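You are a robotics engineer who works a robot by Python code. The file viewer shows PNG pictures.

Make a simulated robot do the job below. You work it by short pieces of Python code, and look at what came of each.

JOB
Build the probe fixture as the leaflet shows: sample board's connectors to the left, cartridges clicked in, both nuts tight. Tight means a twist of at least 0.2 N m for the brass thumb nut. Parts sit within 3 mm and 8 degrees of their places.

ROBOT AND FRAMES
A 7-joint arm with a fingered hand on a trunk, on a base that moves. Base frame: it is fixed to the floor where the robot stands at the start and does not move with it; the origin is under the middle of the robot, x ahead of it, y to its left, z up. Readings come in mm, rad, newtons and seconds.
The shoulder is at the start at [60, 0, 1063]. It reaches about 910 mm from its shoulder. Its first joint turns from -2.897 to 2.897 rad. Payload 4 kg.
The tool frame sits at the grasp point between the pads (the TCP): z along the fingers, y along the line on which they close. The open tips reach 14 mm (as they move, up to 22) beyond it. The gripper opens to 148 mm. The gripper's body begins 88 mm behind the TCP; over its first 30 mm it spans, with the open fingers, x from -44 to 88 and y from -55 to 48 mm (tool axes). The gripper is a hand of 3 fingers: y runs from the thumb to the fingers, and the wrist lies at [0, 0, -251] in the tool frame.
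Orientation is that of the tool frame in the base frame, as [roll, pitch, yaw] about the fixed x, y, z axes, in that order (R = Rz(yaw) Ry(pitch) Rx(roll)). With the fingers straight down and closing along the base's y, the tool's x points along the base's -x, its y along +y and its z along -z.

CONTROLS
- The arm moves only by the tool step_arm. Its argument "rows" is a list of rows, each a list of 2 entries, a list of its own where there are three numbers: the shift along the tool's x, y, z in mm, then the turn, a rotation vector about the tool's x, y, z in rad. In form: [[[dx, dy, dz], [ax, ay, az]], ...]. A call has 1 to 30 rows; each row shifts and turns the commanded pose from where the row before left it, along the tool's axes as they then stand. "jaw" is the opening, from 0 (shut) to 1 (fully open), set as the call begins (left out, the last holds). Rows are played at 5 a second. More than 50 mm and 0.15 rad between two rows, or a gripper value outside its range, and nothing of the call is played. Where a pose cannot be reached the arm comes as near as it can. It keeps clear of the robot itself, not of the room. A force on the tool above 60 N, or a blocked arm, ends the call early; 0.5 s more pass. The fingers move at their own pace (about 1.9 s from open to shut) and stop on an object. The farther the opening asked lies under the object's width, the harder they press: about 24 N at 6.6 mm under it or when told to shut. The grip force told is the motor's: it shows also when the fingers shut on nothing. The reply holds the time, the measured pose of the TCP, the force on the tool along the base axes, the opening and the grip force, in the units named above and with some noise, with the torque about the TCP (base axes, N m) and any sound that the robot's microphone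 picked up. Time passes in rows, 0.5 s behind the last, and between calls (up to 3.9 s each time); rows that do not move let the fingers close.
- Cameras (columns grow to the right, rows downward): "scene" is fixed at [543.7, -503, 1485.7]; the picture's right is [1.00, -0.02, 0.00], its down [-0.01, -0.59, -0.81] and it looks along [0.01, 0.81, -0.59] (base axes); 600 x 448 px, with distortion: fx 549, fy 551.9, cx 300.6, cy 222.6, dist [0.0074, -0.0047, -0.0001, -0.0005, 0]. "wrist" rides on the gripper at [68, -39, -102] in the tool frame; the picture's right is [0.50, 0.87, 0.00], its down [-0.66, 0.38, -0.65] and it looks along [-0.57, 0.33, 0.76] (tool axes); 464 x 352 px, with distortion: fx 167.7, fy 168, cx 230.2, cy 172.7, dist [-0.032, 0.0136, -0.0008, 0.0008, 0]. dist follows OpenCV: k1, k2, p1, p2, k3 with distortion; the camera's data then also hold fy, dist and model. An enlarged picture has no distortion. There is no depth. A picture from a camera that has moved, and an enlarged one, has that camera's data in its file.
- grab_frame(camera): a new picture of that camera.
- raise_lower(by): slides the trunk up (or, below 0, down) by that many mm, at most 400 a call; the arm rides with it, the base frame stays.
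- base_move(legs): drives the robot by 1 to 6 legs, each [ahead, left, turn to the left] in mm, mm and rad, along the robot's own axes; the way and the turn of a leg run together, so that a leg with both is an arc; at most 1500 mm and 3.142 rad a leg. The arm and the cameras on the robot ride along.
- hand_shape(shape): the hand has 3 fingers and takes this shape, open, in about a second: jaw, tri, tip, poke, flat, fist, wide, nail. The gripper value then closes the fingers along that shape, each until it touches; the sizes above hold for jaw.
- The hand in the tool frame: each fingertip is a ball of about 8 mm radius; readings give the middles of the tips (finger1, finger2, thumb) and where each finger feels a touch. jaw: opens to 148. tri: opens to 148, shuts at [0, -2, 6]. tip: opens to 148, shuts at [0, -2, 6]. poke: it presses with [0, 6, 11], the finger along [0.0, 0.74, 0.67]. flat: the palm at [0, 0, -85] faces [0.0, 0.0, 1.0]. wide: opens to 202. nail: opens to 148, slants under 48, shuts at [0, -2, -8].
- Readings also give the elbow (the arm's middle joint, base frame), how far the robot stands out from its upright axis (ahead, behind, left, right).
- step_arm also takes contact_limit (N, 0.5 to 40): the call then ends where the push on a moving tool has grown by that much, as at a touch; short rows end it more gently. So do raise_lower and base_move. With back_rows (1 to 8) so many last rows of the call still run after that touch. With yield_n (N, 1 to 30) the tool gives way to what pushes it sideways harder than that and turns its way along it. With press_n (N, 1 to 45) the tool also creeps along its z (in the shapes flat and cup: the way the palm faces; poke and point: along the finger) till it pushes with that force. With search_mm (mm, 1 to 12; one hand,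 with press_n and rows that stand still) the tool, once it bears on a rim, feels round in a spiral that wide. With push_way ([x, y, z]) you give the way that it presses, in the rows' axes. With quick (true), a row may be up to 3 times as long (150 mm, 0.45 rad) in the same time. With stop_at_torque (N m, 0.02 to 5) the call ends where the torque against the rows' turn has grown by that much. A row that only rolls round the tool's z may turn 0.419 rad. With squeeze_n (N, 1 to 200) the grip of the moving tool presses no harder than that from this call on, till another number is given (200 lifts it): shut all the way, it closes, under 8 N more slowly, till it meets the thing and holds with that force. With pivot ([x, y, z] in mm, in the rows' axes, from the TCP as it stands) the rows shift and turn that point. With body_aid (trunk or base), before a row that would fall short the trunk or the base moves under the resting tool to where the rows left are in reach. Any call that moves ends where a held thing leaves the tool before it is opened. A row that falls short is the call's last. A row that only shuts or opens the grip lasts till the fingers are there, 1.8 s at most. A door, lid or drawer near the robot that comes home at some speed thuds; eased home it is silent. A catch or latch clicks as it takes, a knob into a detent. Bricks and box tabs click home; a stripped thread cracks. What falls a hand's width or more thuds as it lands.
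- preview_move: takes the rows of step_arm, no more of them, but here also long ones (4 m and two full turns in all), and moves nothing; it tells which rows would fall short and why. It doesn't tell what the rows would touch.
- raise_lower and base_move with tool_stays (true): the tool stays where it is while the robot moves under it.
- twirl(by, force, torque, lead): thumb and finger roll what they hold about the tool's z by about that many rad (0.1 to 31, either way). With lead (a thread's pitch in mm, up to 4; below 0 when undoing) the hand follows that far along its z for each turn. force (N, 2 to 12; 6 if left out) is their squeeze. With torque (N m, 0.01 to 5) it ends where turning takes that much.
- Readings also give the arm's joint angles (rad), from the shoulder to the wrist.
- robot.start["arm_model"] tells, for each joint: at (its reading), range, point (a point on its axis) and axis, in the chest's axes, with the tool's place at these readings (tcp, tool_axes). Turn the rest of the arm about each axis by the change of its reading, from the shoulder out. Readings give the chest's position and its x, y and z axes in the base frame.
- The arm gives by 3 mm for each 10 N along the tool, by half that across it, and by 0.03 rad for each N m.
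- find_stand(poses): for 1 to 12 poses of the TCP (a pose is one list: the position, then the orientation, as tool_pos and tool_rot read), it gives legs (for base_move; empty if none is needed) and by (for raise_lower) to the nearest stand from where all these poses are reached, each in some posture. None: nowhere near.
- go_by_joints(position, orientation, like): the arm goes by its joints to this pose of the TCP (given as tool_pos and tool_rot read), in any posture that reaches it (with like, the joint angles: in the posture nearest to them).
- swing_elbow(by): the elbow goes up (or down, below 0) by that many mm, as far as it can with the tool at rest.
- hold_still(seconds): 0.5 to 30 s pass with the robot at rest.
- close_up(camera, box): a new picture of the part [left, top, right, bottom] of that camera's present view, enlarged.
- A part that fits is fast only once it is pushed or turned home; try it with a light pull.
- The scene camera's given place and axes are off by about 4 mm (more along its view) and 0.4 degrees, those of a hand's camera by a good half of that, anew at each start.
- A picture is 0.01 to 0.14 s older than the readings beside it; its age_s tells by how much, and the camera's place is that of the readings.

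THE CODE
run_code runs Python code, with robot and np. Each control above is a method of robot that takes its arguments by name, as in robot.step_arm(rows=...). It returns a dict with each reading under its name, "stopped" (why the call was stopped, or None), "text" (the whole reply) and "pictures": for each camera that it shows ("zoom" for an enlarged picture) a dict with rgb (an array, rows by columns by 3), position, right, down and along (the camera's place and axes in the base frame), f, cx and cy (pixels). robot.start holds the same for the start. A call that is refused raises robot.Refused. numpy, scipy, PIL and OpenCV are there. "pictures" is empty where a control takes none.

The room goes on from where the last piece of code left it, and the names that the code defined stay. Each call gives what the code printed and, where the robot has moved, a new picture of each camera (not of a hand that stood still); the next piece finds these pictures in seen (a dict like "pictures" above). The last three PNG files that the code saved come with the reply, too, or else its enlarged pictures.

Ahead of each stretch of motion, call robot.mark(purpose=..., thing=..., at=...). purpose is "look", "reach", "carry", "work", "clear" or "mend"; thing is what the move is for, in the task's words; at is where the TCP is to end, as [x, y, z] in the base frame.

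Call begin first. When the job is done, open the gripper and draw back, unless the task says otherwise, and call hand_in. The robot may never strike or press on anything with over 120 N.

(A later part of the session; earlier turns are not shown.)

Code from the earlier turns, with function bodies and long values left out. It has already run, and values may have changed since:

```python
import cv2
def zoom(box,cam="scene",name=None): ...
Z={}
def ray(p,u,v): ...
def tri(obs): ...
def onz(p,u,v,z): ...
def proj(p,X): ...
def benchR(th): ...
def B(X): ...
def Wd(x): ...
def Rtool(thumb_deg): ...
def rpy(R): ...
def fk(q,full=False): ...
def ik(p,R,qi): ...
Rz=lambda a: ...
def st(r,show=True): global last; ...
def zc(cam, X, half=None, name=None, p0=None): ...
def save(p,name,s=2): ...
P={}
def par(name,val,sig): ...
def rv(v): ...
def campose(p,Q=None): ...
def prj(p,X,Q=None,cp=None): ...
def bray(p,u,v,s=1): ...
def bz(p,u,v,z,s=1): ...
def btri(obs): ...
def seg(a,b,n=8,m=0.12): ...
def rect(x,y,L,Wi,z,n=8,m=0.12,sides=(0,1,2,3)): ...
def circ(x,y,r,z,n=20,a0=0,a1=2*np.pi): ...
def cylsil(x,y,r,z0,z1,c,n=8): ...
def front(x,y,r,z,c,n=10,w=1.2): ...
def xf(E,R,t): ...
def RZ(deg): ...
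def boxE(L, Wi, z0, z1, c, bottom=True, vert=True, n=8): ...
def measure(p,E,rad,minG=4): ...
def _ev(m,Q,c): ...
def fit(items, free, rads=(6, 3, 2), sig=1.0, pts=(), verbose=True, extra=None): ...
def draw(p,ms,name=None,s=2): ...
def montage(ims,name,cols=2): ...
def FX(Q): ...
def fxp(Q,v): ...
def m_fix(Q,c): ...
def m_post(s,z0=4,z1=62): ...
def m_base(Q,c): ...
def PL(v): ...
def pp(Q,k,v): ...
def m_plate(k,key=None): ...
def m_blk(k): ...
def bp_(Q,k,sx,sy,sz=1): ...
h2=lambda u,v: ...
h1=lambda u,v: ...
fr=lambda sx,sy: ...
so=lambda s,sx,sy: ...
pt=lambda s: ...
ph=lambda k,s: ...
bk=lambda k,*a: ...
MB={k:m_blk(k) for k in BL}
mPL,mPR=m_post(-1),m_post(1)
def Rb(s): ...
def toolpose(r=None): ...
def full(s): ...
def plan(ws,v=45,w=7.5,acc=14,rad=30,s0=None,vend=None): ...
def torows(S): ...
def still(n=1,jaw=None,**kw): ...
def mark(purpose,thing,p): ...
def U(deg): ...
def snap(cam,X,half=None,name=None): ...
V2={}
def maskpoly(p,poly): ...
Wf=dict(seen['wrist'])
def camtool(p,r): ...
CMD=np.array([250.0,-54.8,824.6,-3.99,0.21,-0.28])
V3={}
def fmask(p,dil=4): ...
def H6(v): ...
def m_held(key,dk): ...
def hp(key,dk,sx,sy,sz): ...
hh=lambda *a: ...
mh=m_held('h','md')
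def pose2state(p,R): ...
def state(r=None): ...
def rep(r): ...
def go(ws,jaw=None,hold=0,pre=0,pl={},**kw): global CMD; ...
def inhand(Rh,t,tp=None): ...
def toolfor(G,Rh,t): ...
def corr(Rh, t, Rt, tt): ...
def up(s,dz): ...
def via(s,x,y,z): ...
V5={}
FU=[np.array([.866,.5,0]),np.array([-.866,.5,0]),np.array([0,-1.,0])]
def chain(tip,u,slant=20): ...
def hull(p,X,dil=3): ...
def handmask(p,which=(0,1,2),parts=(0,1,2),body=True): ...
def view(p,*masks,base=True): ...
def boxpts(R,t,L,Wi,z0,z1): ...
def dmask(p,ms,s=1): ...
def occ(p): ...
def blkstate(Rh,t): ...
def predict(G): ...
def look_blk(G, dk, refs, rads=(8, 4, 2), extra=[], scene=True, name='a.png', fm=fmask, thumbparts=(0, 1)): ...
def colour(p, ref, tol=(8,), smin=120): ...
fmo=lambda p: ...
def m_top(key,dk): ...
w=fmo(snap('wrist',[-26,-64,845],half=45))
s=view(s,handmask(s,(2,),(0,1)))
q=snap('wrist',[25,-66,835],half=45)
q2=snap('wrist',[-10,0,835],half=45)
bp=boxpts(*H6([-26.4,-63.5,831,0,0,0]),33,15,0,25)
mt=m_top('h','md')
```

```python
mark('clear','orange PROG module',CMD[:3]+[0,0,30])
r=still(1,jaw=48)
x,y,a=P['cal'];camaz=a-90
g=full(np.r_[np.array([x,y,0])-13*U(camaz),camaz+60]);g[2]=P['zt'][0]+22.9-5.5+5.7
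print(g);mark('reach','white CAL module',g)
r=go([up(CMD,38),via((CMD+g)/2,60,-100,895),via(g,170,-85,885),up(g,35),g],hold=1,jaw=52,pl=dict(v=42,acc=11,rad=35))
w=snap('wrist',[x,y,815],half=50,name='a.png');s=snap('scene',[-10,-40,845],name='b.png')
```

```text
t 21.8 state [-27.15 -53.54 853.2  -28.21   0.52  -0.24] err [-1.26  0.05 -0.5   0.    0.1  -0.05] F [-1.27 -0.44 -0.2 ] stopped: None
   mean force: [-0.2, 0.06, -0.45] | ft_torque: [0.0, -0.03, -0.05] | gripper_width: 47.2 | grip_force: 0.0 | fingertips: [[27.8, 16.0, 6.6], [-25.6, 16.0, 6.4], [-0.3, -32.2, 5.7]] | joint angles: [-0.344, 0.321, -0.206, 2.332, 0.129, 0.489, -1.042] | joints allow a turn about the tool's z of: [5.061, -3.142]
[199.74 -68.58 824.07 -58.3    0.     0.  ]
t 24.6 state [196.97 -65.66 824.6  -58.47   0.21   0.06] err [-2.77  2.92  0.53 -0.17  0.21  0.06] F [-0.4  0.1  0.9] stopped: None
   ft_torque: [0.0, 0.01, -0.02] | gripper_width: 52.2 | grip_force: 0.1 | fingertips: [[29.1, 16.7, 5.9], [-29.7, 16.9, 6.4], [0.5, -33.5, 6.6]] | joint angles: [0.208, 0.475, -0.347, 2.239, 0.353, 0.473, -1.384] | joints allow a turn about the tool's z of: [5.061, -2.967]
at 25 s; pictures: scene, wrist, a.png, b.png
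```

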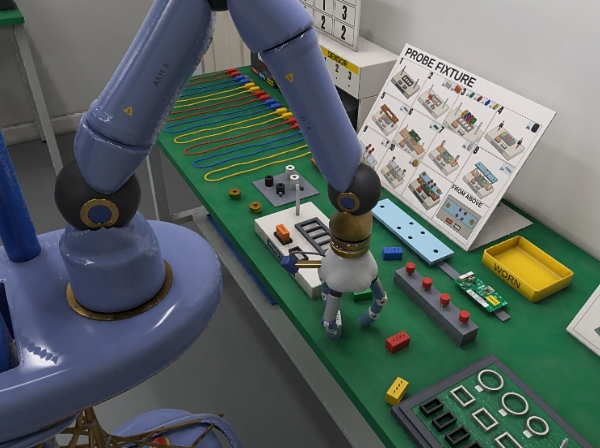

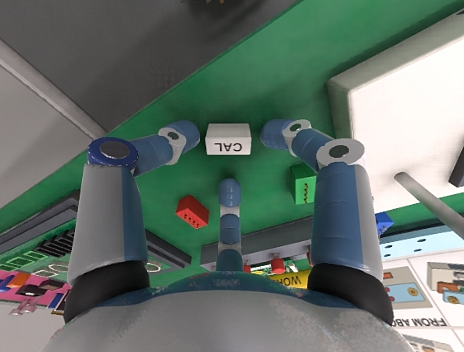

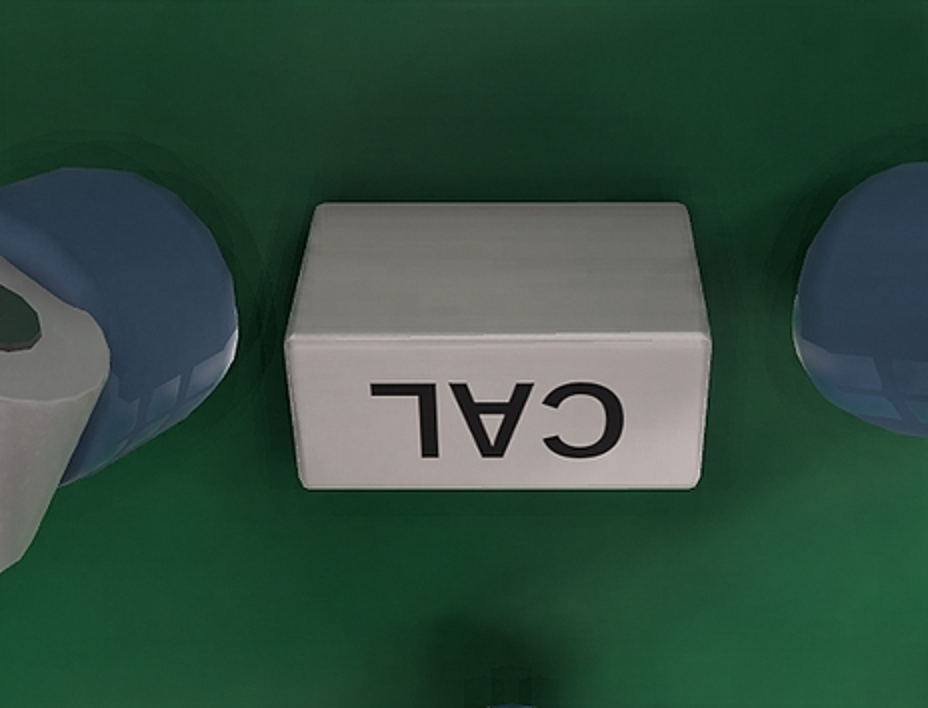

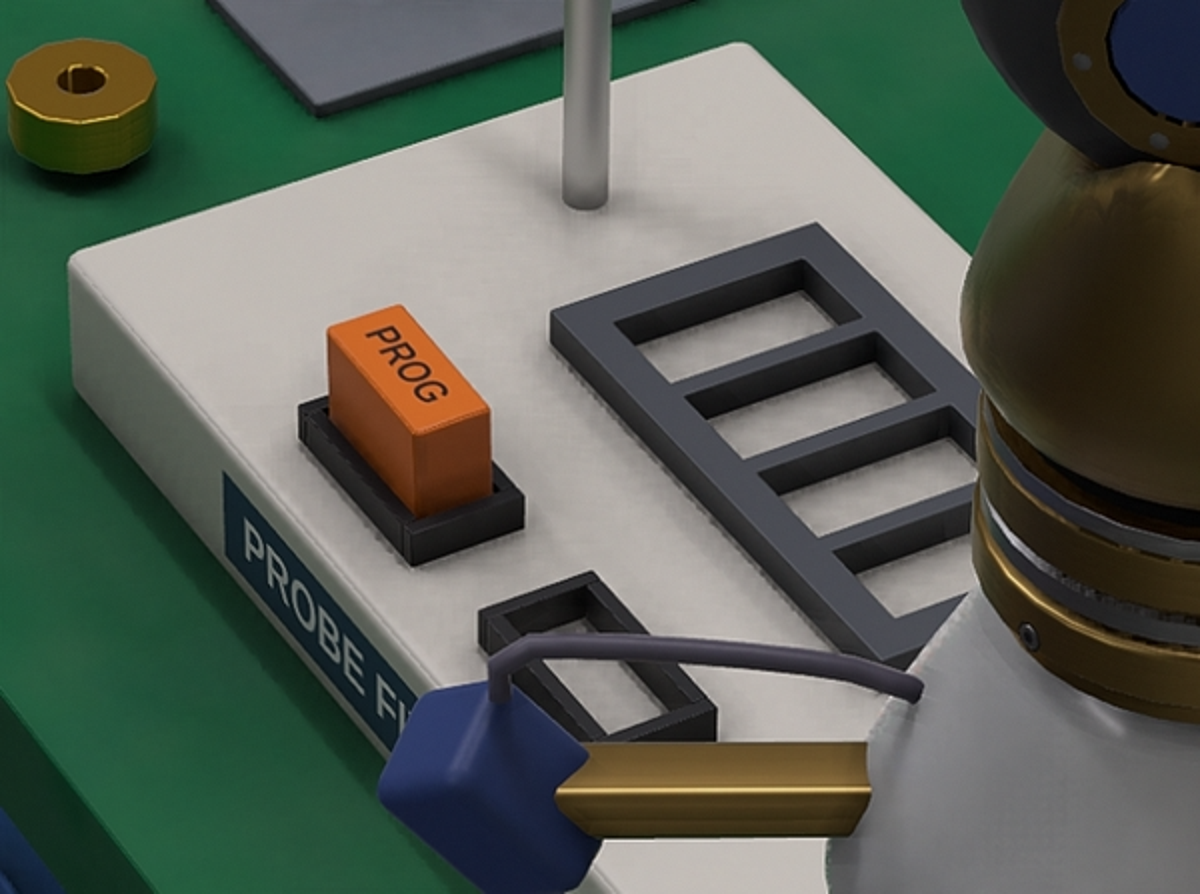

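```python
k='n%.1f'%last['time'];par(k,np.zeros(6),[1.5,1.5,1.5,3,3,3])
V6=[(w,MB['cal']),(snap('wrist',[275,-16,812]),MB['red']),(snap('wrist',[87,0,860],half=50),mPR)]
V6=[(view(p,handmask(p)),m) for p,m in V6]
montage([dmask(p,[m]) for p,m in V6],'a.png')
fit(V6,[k],rads=(10,5,2))
print('camera-tool',camtool(w,last)[0])
p,R=toolpose();print('CAL in tool',R.T@(np.r_[P['cal'][:2],824]-p))
c,Rc=campose(w);print('cam',c,'nominal from reading',p+R@np.array([68.4,-38.9,-102]))
par('h',[-26.4,-63.5,831,0.6,0,0],[.3,.3,3,1,1,1]);fit([(s,mt)],['h'],rads=(5,2))
```

```text
n 104 median px 0.42
  n24.6 [ 1.32 -1.37 -0.74 -1.7   0.49  2.  ] +- [0.11 0.14 0.19 0.94 1.25 0.48]
camera-tool [  69.02  -41.13 -102.52]
CAL in tool [ 10.4  -10.47   0.55]
cam [ 161.72 -135.09  925.87] nominal from reading [ 159.11 -134.95  926.39]
n 55 median px 0.14
  h [-26.44 -63.56 831.09  -1.16   0.56   0.12] +- [0.28 0.21 0.26 0.38 0.51 0.31]
at 25 s; pictures: a.png
```

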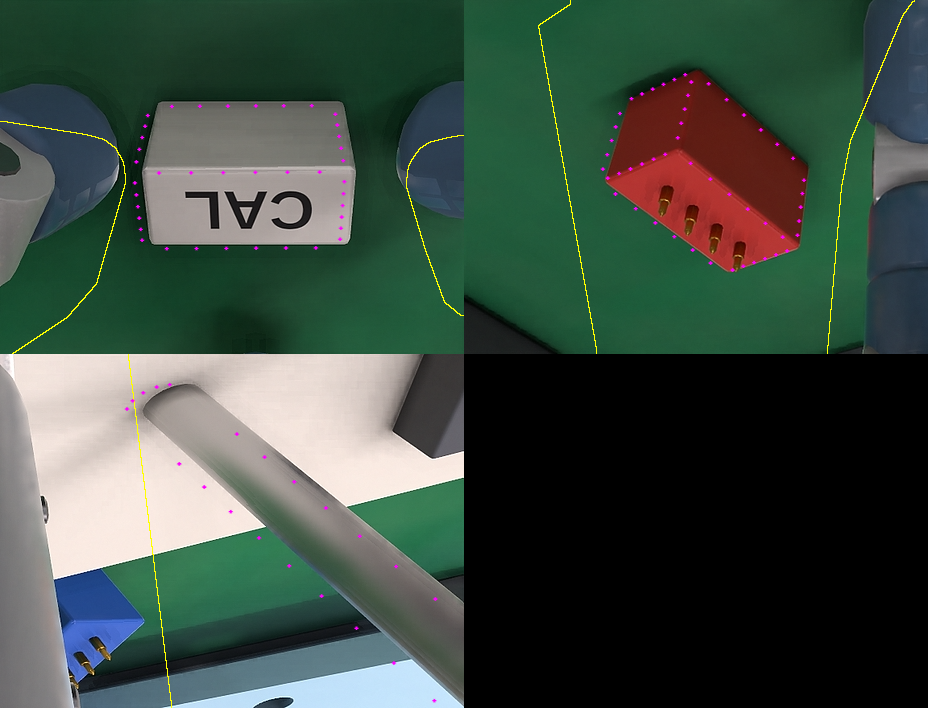

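```python
MNT_p=np.array([68,-39.25,-102.]);MNT_R=np.array([[.5,.866,0],[-.6552,.3783,-.6540],[-.5664,.327,.7565]]).T
Uu,_,Vt=np.linalg.svd(MNT_R);MNT_R=Uu@Vt
def truepose(w):
    c,Rc=campose(w);e=P['wrist'];Rn=Rc@rv(e[3:]/1000).T;R=Rn@MNT_R.T;return c-Rn@e[:3]-R@MNT_p,R
for nm,p in [('4.5',V2['prog']),('5.8',V3['prog']),('10.4',V5['h']),('24.6',w)]: print(nm,pose2state(*truepose(p)),pose2state(*p['tp']))
tp=truepose(w);print('CAL in tool',tp[1].T@(np.r_[P['cal'][:2],824]-tp[0]),CMD)
r=still(3,jaw=0,squeeze_n=7)
w=snap('wrist',[x,y,815],half=50,name='a.png');s=snap('scene',[x,y,825],name='b.png')
```

```text
4.5 [245.83 -55.9  865.24  -3.62  -0.11   0.23] [246.35 -55.64 864.7   -3.69  -0.21   0.28]
5.8 [249.61 -55.14 824.26  -3.9    0.3    0.02] [250.23 -54.8  825.    -4.03   0.28  -0.05]
10.4 [-30.64 -51.4  866.93 -16.7   -6.27  -2.3 ] [-31.19 -51.56 866.6  -16.73  -6.27  -2.33]
24.6 [198.93 -67.29 824.38 -58.4    0.18   0.01] [196.97 -65.66 824.6  -58.47   0.21   0.06]
CAL in tool [11.23 -8.04  0.34] [199.74 -68.58 824.07 -58.3    0.     0.  ]
t 26.3 state [196.92 -65.74 824.8  -58.47   0.24   0.01] err [-2.82  2.83  0.73 -0.17  0.24  0.01] F [-0.7   0.38 -0.5 ] stopped: None
   mean force: [0.06, -0.19, 0.02] | ft_torque: [0.02, -0.01, 0.0] | gripper_width: 31.2 | grip_force: 0.0 | fingertips: [[24.4, 13.7, 5.8], [-12.7, 7.1, 6.2], [-0.2, -27.2, 5.9]] | joint angles: [0.208, 0.475, -0.347, 2.241, 0.353, 0.473, -1.384] | joints allow a turn about the tool's z of: [5.061, -2.967]
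at 26 s; pictures: scene, wrist, a.png, b.png
```

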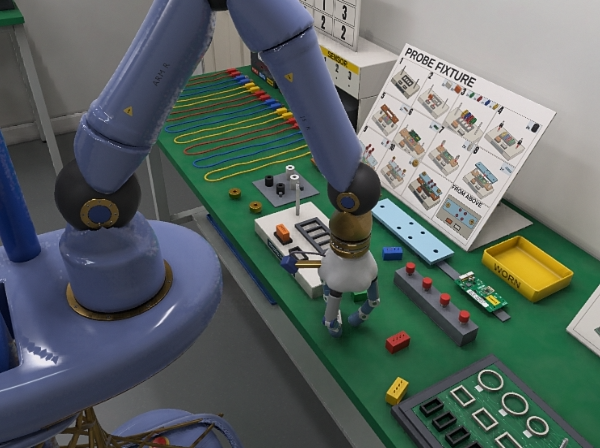

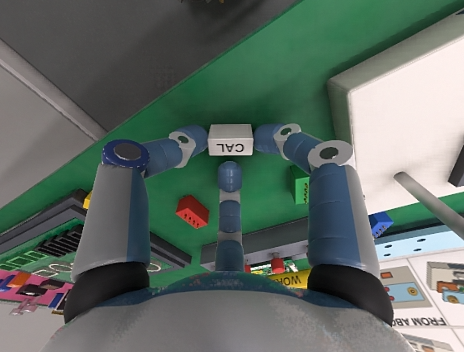

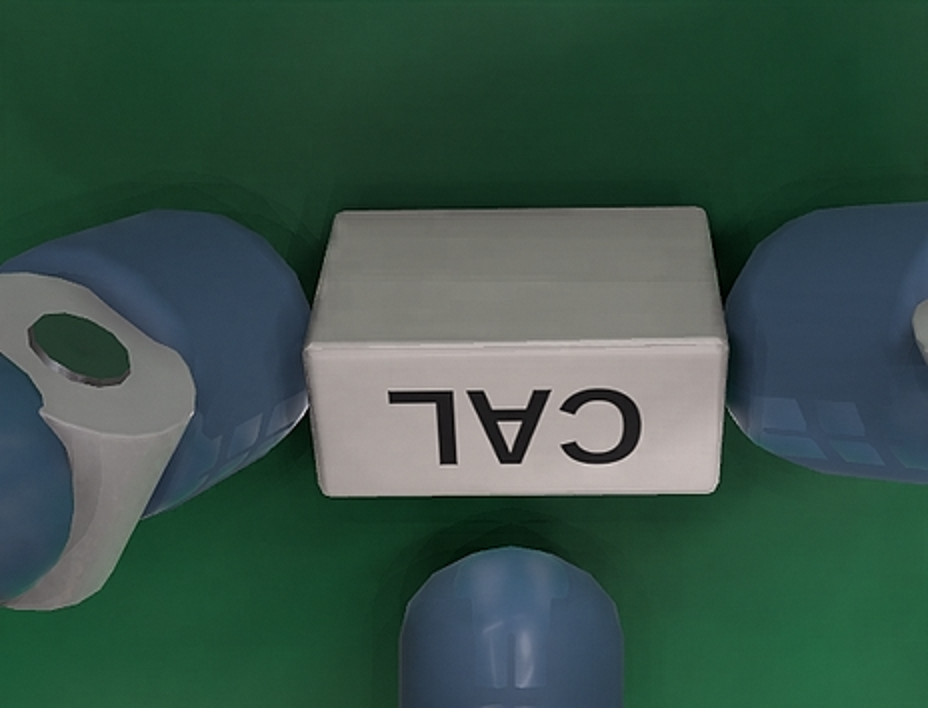

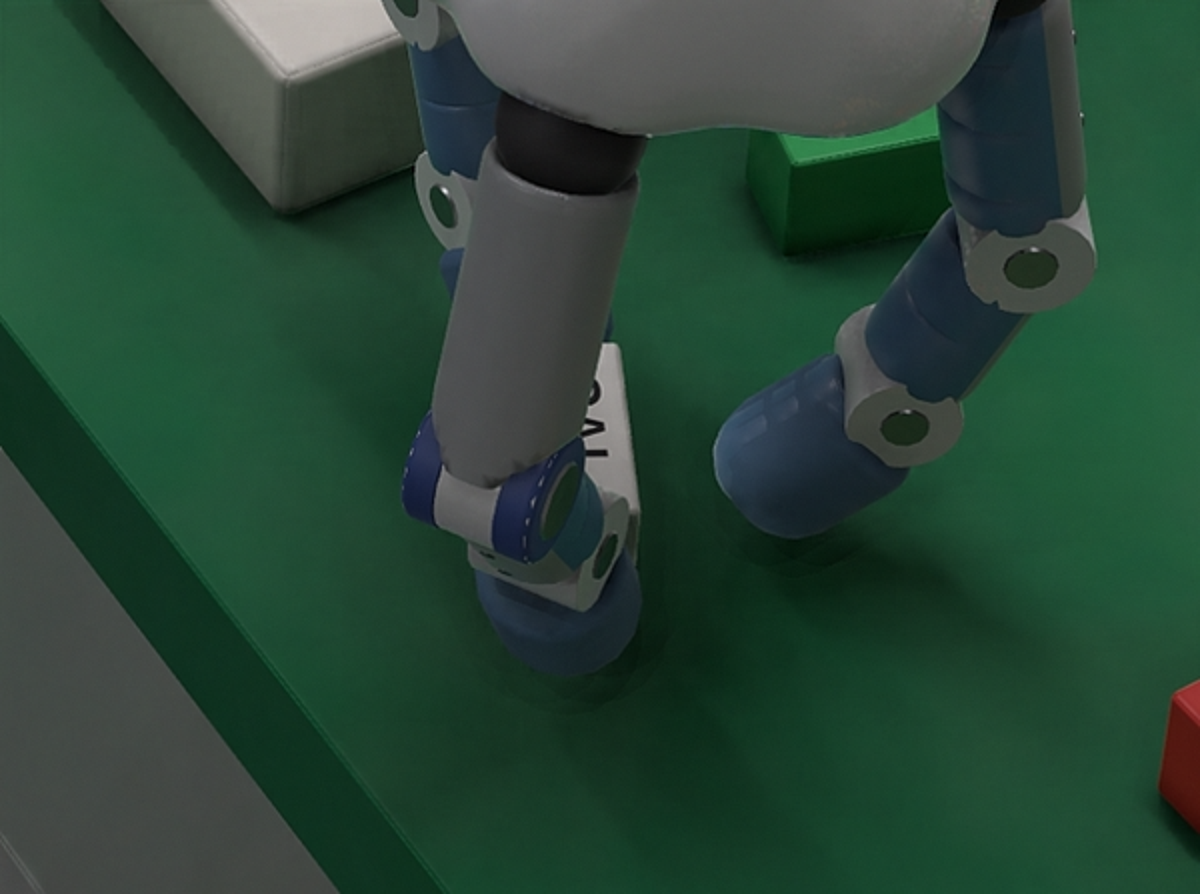

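```python
r=still(4)
w=snap('wrist',[x,y,815],half=50,name='a.png');s=snap('scene',[x,y,825],name='b.png')
```

```text
t 27.4 state [196.92 -65.74 824.8  -58.47   0.24   0.01] err [-2.82  2.83  0.73 -0.17  0.24  0.01] F [-0.14 -0.26  0.7 ] stopped: None
   mean force: [-0.24, -0.17, -0.11] | ft_torque: [0.0, 0.03, -0.04] | gripper_width: 25.2 | grip_force: 4.4 | fingertips: [[21.4, 13.8, 4.4], [-3.2, 2.5, 4.1], [0.0, -24.1, 7.1]] | touch: [[17.8, 8.7, 5.3], [3.3, -1.4, 4.9], [3.0, -19.5, 5.2]] | joint angles: [0.208, 0.475, -0.347, 2.241, 0.353, 0.473, -1.384] | joints allow a turn about the tool's z of: [5.061, -2.967]
at 27 s; pictures: scene, wrist, a.png, b.png
```

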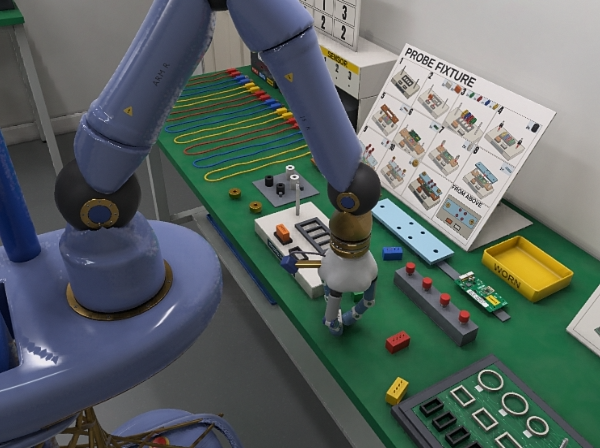

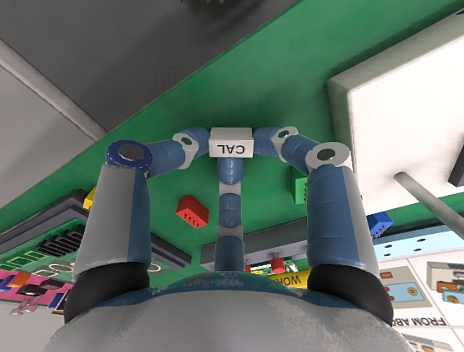

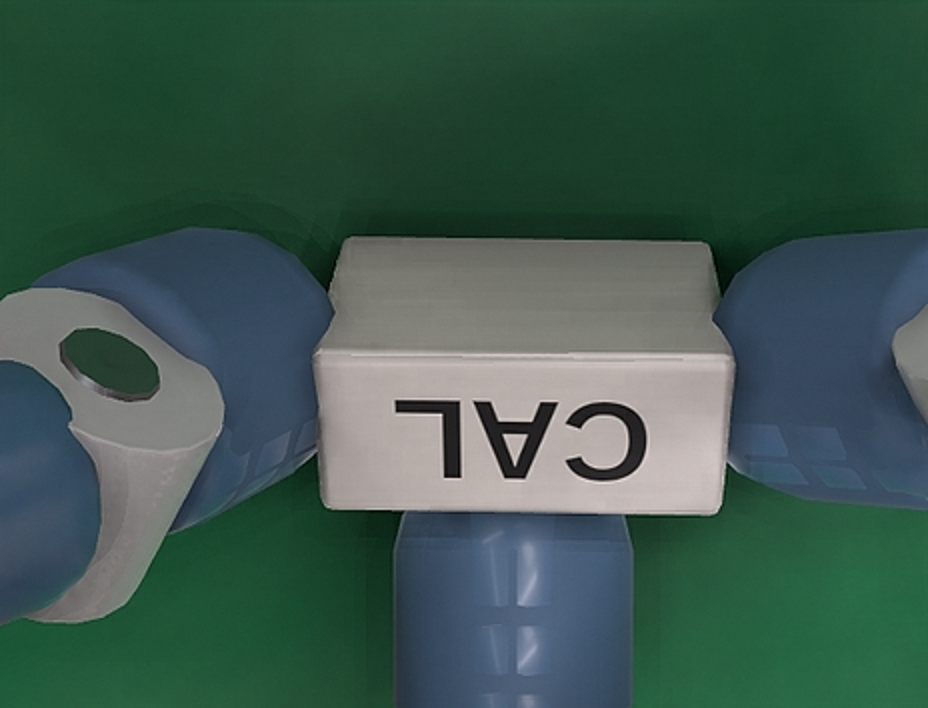

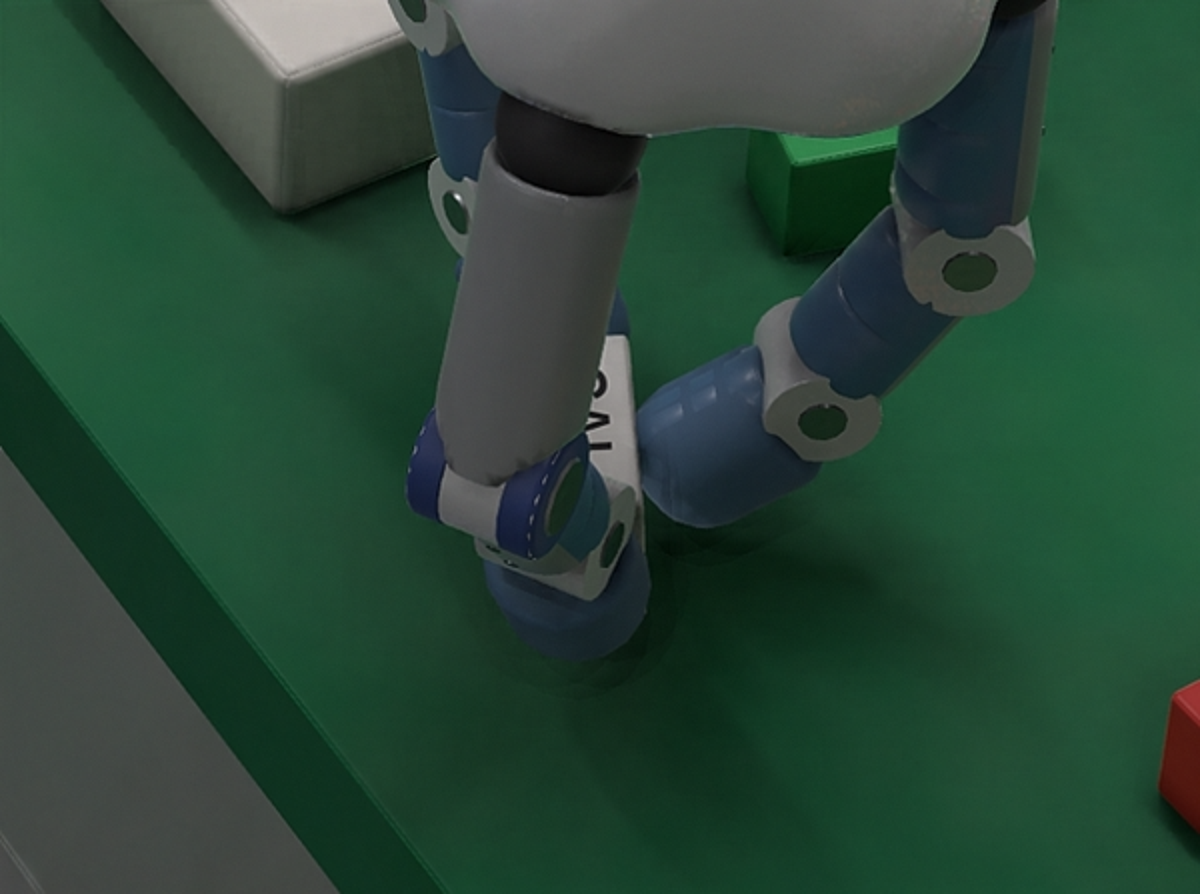

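```python
lib5=r'''
def nk(): return 'n%.1f'%last['time']
def locate(refs,occl=(),rads=(12,6,2.5),half=45):
    # the wrist camera's true place, from things whose places are known
    k=nk();par(k,np.zeros(6),[1.0,1.0,1.0,1.5,1.5,1.5]);ri=[]
    for X,mm in refs:
        q=snap('wrist',X,half=half);ri.append((view(q,handmask(q),*[hull(q,e,6) for e in occl]),mm))
    fit(ri,[k],rads=rads,verbose=False)
    return ri
def bpredict(G,tp): return blkstate(tp[1]@G[0],tp[0]+tp[1]@G[1])
def look_blk(G,dk,refs,fm=fmask,rads=(7,3.5,2),extra=[],scene=True,name='a.png',model=m_held,relocate=True):
    L,Wi,h=P[dk];m=model('h',dk);v=bpredict(G,toolpose())
    ri=locate(refs,[boxpts(*H6(v),L+3,Wi+3,0,h+(6 if dk=='cd' else 0))]+extra) if relocate else []
    w=snap('wrist',v[:3]+[0,0,h/2],half=42);tp=truepose(w);v=bpredict(G,tp);par('h',v,[2,2,2,4,4,4]);its=[(fm(w),m)]
    fit(its,['h'],rads=rads,verbose=False)
    if scene:
        s=fm(snap('scene',v[:3]+[0,0,h/2]));s['tp']=tp;c=campose(s)[0]
        near=[i for i in range(3) if (tp[0]+tp[1]@s['tips'][i]-v[:3])[:2]@(c-v[:3])[:2]>0]
        s=view(s,handmask(s,near),*[hull(s,e) for e in extra if (e.mean(0)-v[:3])[:2]@(c-v[:3])[:2]>0]);its.append((s,m));fit(its,['h'],rads=rads[1:],verbose=False)
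    print('true tool',pose2state(*tp),'err',pose2state(*tp)-CMD,'\npred',v,'\nseen',P['h'],'noise',P[nk()])
    montage([dmask(p,[mm]) for p,mm in its+ri[:4-len(its)]],name)
    return inhand(*H6(P['h']),tp),tp,its,ri
def corr(Rh,t,Rt,tt,tp):
    dR=Rt@Rh.T;p=tt+dR@(tp[0]-t);return pose2state(CMD[:3]+p-tp[0],dR@Rb(CMD))
'''
open('lib5.py','w').write(lib5);exec(lib5)
P['n27.4']=P['n24.6'].copy()
tp=truepose(w);par('h',[x,y,P['zt'][0],a,0,0],[3,3,2,5,5,5])
fit([],['h'],pts=[(w,hh(1,-1,0),h2(345,237)),(w,hh(-1,-1,0),h2(710,243)),(w,hh(1,1,1),h2(323,510)),(w,hh(-1,1,1),h2(722,517)),(w,hh(1,-1,1),h2(313,350)),(w,hh(-1,-1,1),h2(735,356))],rads=(4,))
fit([(fmask(w),mh)],['h'],rads=(3,2));G=inhand(*H6(P['h']),tp);print(G[1],pose2state(*tp))
Rf,tf=FX(P);sock=fxp(P,[30,-64,0])
CMD[:3]=0.5*(CMD[:3]+tp[0])
g=toolfor(G,Rf,sock+[0,0,7+5]);print(g)
mark('carry','white CAL module',g)
r=go([up(CMD,45),via((CMD+g)/2,140,-88,888),via(g,60,-72,888),up(g,15),g],hold=1,pl=dict(v=40,acc=11,rad=35))
PROGB=boxpts(Rf,fxp(P,[-30,-64,0]),32,14,0,23)
G,tp,its,ri=look_blk(G,'md',[(sock+[0,-8,5],m_fix),([10,0,835],m_fix),([55,10,835],m_fix)],extra=[PROGB])
print('socket',sock)
```

```text
n 12 median px 0.31
  h [193.07 -75.87 801.82 -29.06   4.66  -1.56] +- [0.16 0.23 0.43 0.34 0.43 0.43]
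n 33 median px 0.25
  h [193.04 -76.29 802.28 -28.89   4.6   -1.68] +- [0.17 0.19 0.35 0.45 0.36 0.58]
[ 9.65 -4.69 22.33] [198.8  -67.34 824.65 -58.42   0.23  -0.01]
[ 33.82 -50.31 864.1  -28.9   -4.62  -0.69]
t 29.8 state [ 34.65 -49.98 863.5  -28.82  -4.51  -0.82] err [ 0.84  0.33 -0.6   0.09  0.11 -0.13] F [ 0.51  0.52 -0.1 ] stopped: None
   ft_torque: [0.01, -0.01, 0.03] | gripper_width: 24.8 | grip_force: 5.9 | fingertips: [[22.2, 13.3, 5.9], [-3.2, 2.5, 4.1], [0.0, -24.1, 7.1]] | touch: [[19.0, 8.4, 6.1], [3.4, -1.1, 3.8], [3.3, -18.6, 6.3]] | joint angles: [-0.22, 0.344, -0.267, 2.253, 0.119, 0.639, -1.199] | joints allow a turn about the tool's z of: [5.061, -2.967]
true tool [ 34.54 -49.87 864.34 -28.76  -4.56  -0.92] err [ 0.72  0.45  0.24  0.14  0.06 -0.22] 
pred [ 34.35 -62.33 842.93   0.78   0.06  -0.21] 
seen [ 34.27 -62.85 843.07   1.33  -0.34  -1.94] noise [ 0.43 -0.83 -0.43  0.04 -0.25  0.4 ]
socket [ 33.52 -62.8  830.7 ]
at 30 s; pictures: scene, wrist, a.png
```

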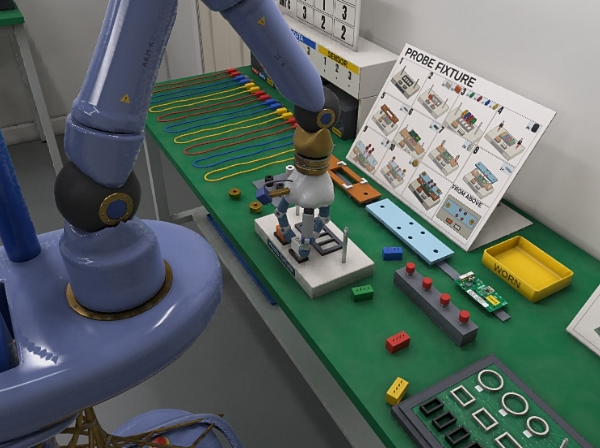

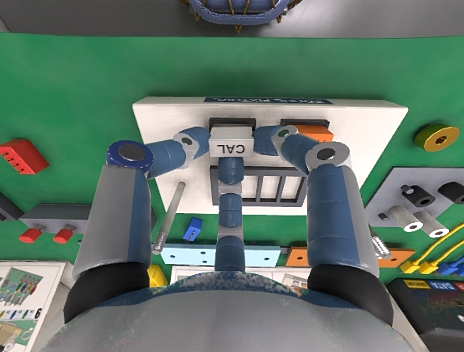

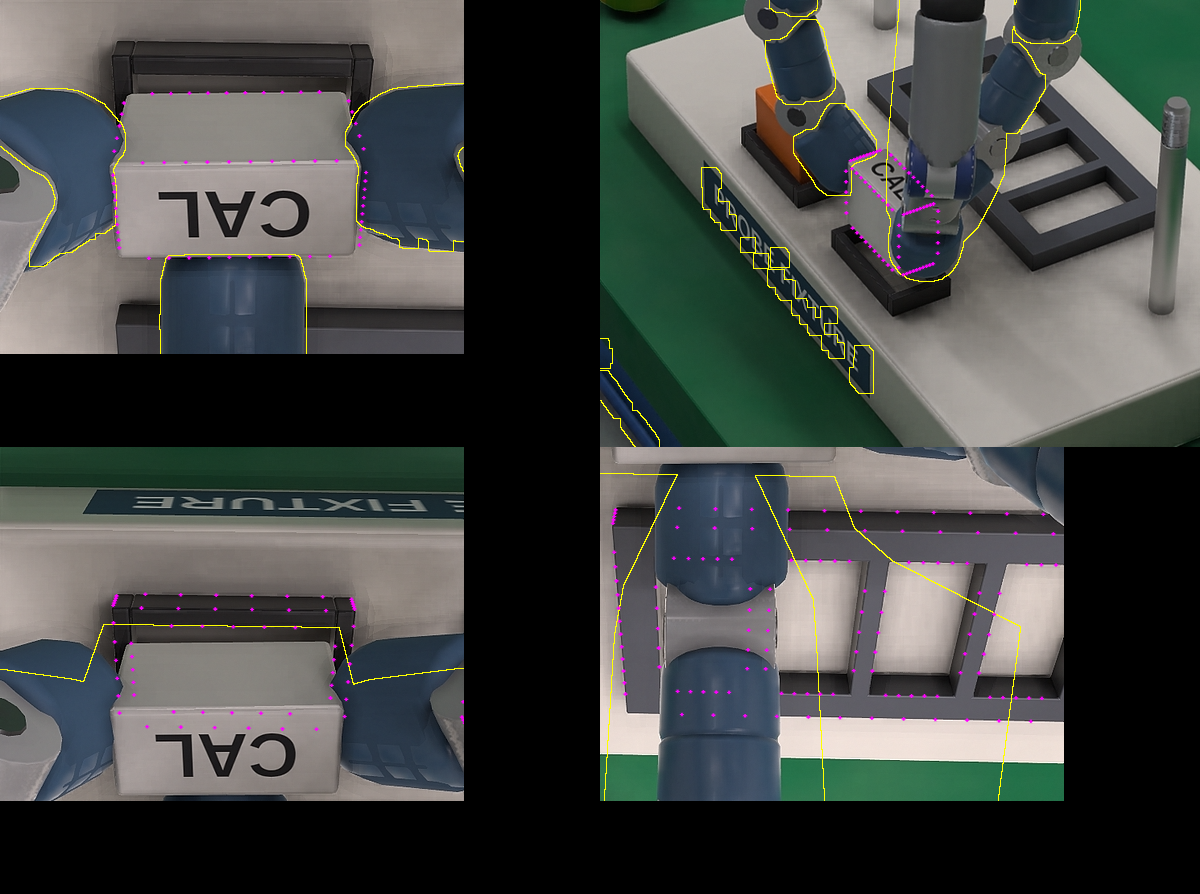

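```python
def fmask(p,er=2):
    h=cv2.cvtColor(cv2.GaussianBlur(p['rgb'],(0,0),1.2),cv2.COLOR_RGB2HSV).astype(int)
    m=((h[...,0]>96)&(h[...,0]<120)&(h[...,1]>70)&(h[...,1]<175)).astype(np.uint8)
    m=cv2.morphologyEx(m,cv2.MORPH_OPEN,np.ones((7,7),np.uint8));m=cv2.erode(m,np.ones((2*er+1,2*er+1),np.uint8)).astype(bool)
    p['mask']=m;return p
w=fmask(its[0][0]);fit([(w,mh),its[1]],['h'],rads=(5,3,2))
G=inhand(*H6(P['h']),tp)
g=corr(*H6(P['h']),Rf,sock+[0,0,7+2],tp);print(g-CMD)
r=go([g,up(g,-6)],hold=1,pl=dict(v=3,w=1,acc=3,rad=0.5),contact_limit=3)
G,tp,its,ri=look_blk(G,'md',[(sock+[0,-8,5],m_fix),([10,0,835],m_fix),([55,10,835],m_fix)],extra=[PROGB],model=m_top)
```

```text
n 71 median px 0.57
  h [ 34.14 -62.56 842.29   1.94  -0.62  -0.32] +- [0.12 0.11 0.23 0.28 0.18 0.39]
[-0.21 -0.49 -2.45 -1.29  0.61  0.41]
CMD reset
t 31.5 state [ 34.1  -49.34 858.4  -30.11  -4.02   0.04] err [0. 0. 0. 0. 0. 0.] F [ 0.61 -0.56  2.2 ] stopped: stopped in row 6: the force on the tool changed by as much as was asked; the commanded pose now lies on the row's line, as far along as the tool got
   ft_torque: [-0.01, 0.01, 0.0] | gripper_width: 25.0 | grip_force: 6.7 | fingertips: [[22.1, 12.9, 5.5], [-2.7, 2.4, 3.3], [0.0, -24.1, 7.1]] | touch: [[18.6, 7.7, 5.4], [3.1, -1.7, 3.7], [3.6, -18.8, 6.1]] | joint angles: [-0.202, 0.356, -0.257, 2.262, 0.147, 0.613, -1.21] | joints allow a turn about the tool's z of: [5.061, -2.967] | stopped in row 6: the force on the tool changed by as much as was asked; the commanded pose now lies on the row's line, as far along as the tool got
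true tool [ 34.09 -49.5  858.12 -30.08  -4.02  -0.1 ] err [-0.01 -0.17 -0.28  0.03 -0.01 -0.14] 
pred [ 33.12 -61.96 835.96   0.6   -0.07   0.4 ] 
seen [ 33.69 -62.51 835.35   0.81  -2.04  -0.69] noise [ 1.49 -0.18  0.78  0.32 -0.4  -0.06]
at 32 s; pictures: scene, wrist, a.png
```

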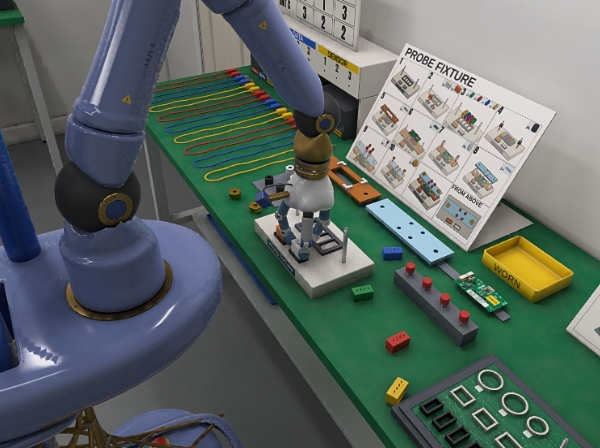

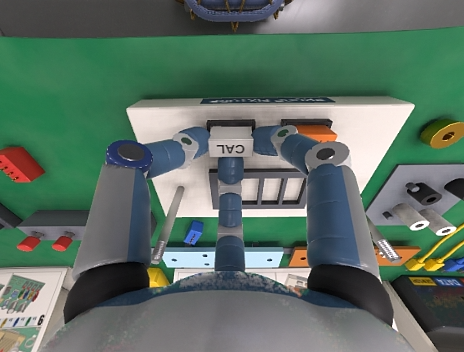

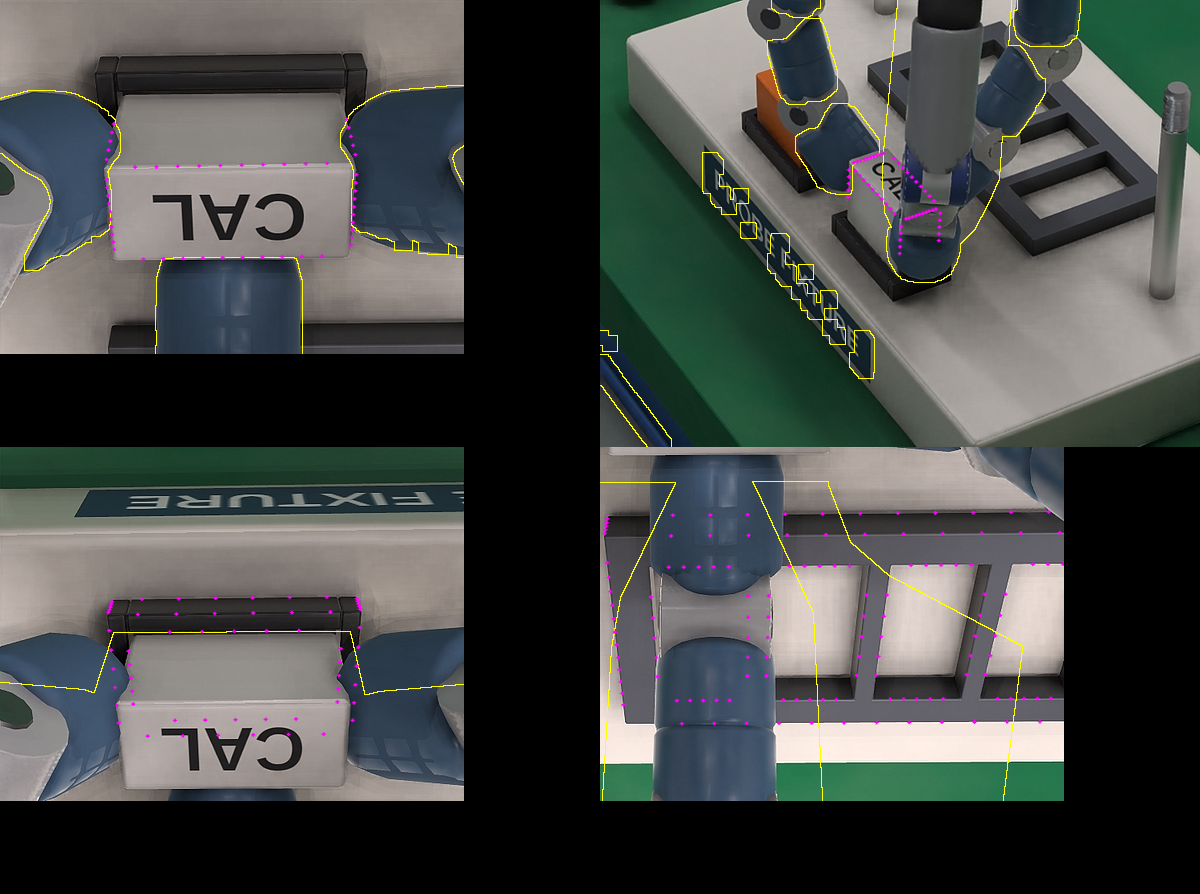

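```python
mark('work','white CAL module',CMD[:3]+[0,0,-5])
r=go([CMD+[0,-0.4,-11.5,0,0,0]],pre=1,hold=2,pl=dict(v=2,w=1,acc=2),contact_limit=22,squeeze_n=22)
save(snap('wrist',[33,-63,845],half=45),'a.png')
```

```text
t 33.6 state [ 33.51 -49.58 852.   -30.16  -4.13  -0.15] err [-0.59  0.15  5.1  -0.05 -0.12 -0.19] F [ 0.9   1.22 11.1 ] stopped: None
   mean force: [1.52, -0.54, 11.1] | ft_torque: [-0.04, 0.09, 0.0] | gripper_width: 25.5 | grip_force: 22.4 | fingertips: [[21.1, 12.5, 5.3], [0.4, 1.5, 2.3], [-0.6, -22.8, 5.0]] | touch: [[17.6, 8.9, 4.7], [3.6, -0.6, 2.6], [2.3, -18.3, 5.8]] | joint angles: [-0.195, 0.375, -0.25, 2.264, 0.155, 0.592, -1.216] | joints allow a turn about the tool's z of: [5.061, -2.967] | heard: snap
at 34 s; pictures: scene, wrist, a.png
```

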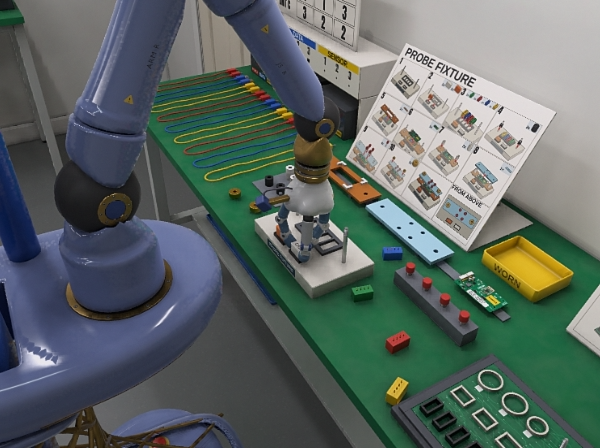

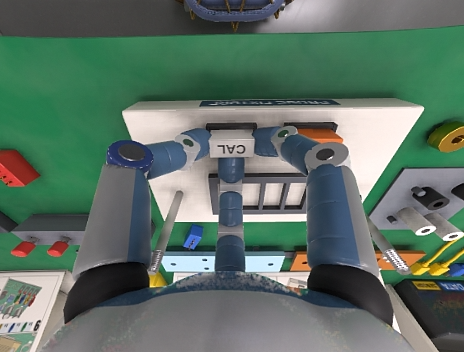

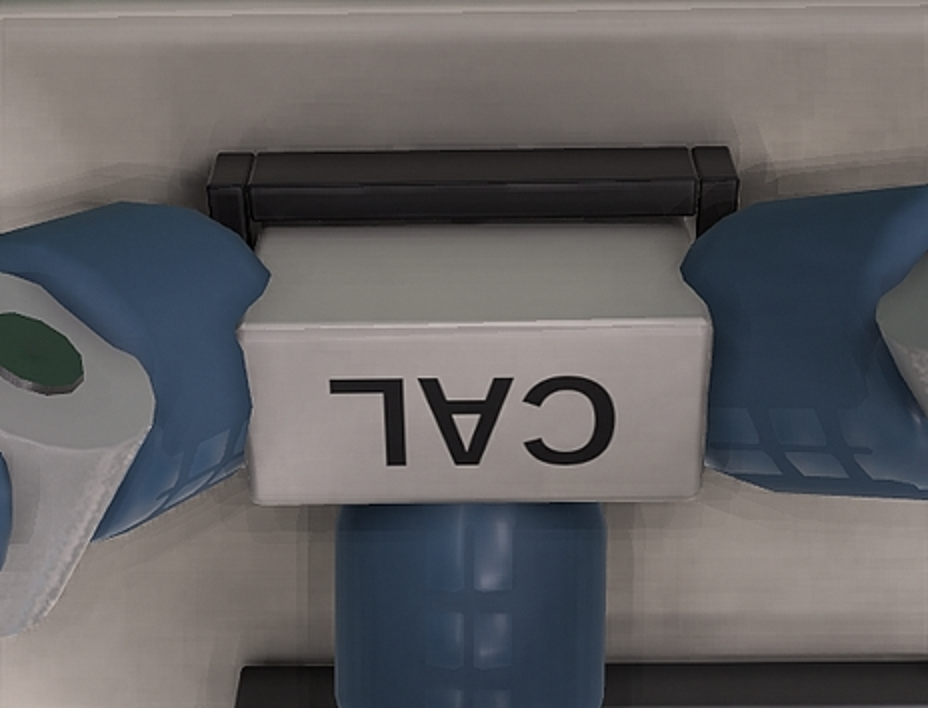

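```python
r=go([up(CMD,7.0)],hold=2,pl=dict(v=4,w=1,acc=4))
def capon(p,u,v,s,tp,nrm,off):
    c,d=bray(p,u,v,s);c=tp[1].T@(c-tp[0]);d=tp[1].T@d;t=(off-c@nrm)/(d@nrm);return c+t*d
tp2=truepose(V2['tips'])
for off in (10.5,12):
    print(off,'dipT',capon(V2['tips'],119,209,2,tp2,np.array([1,0,0]),off),'pipT',capon(Wf,110,149,1,tp2,np.array([1,0,0]),off))
    for nm,x in (('dip1',capon(V2['tips'],832,172,2,tp2,np.array([.5,-.866,0]),off)),('pip1',capon(Wf,339,151,1,tp2,np.array([.5,-.866,0]),off))): print(nm,x@FU[0],x[2])
W0=dict(robot.start['pictures']['wrist']);W0['cam']='wrist';W0['t']=0.;tp0=truepose(W0)
print('open',capon(W0,104,104,1,tp0,np.array([1,0,0]),10.5),capon(W0,90,148,1,tp0,np.array([1,0,0]),12))
print('tray',[bz(Z['m'],u,v,z) for u,v,z in [(275,405,815),(600,228,815),(323,392,822),(275,440,801)]])
print('rack',[bz(Z['n'],u,v,z) for u,v,z in [(132,180,801),(402,436,801),(466,405,801),(137,124,833),(413,389,833),(478,354,833)]])
```

```text
t 34.7 state [ 33.48 -50.25 851.4  -30.11  -3.95  -0.07] err [-0.62 -0.52 -2.5  -0.    0.07 -0.11] F [ 0.03 -0.36 -5.3 ] stopped: None
   mean force: [-0.62, 0.59, -3.8] | ft_torque: [0.03, -0.05, 0.01] | gripper_width: 25.1 | grip_force: 22.1 | fingertips: [[21.1, 12.5, 5.3], [-0.2, 1.2, 2.7], [-0.6, -22.8, 5.0]] | touch: [[17.5, 9.3, 4.7], [4.0, -2.2, 3.9], [2.0, -18.6, 5.0]] | joint angles: [-0.195, 0.37, -0.25, 2.265, 0.152, 0.592, -1.215] | joints allow a turn about the tool's z of: [5.061, -2.967]
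10.5 dipT [ 10.5  -45.41 -15.8 ] pipT [ 10.5  -62.09 -43.96]
dip1 48.72575090117225 -11.3150048282277
pip1 58.57065718451588 -42.82518305177437
12 dipT [ 12.   -45.21 -18.08] pipT [ 12.   -61.45 -45.49]
dip1 48.46733949300288 -13.739573036811748
pip1 58.04816434417517 -44.4045169073075
open [ 10.5  -78.93 -15.7 ] [ 12.   -66.56 -48.79]
tray [array([ 370.52, -100.73,  815.  ]), array([368.59,   1.62, 815.  ]), array([376.7 , -92.31, 822.  ]), array([371.2, -99.3, 801. ])]
rack [array([156.01,  69.59, 801.  ]), array([326.65,  73.26, 801.  ]), array([326.93, 107.14, 801.  ]), array([154.02,  69.26, 833.  ]), array([329.  ,  68.81, 833.  ]), array([327.66, 104.01, 833.  ])]
at 35 s; pictures: scene, wrist
```

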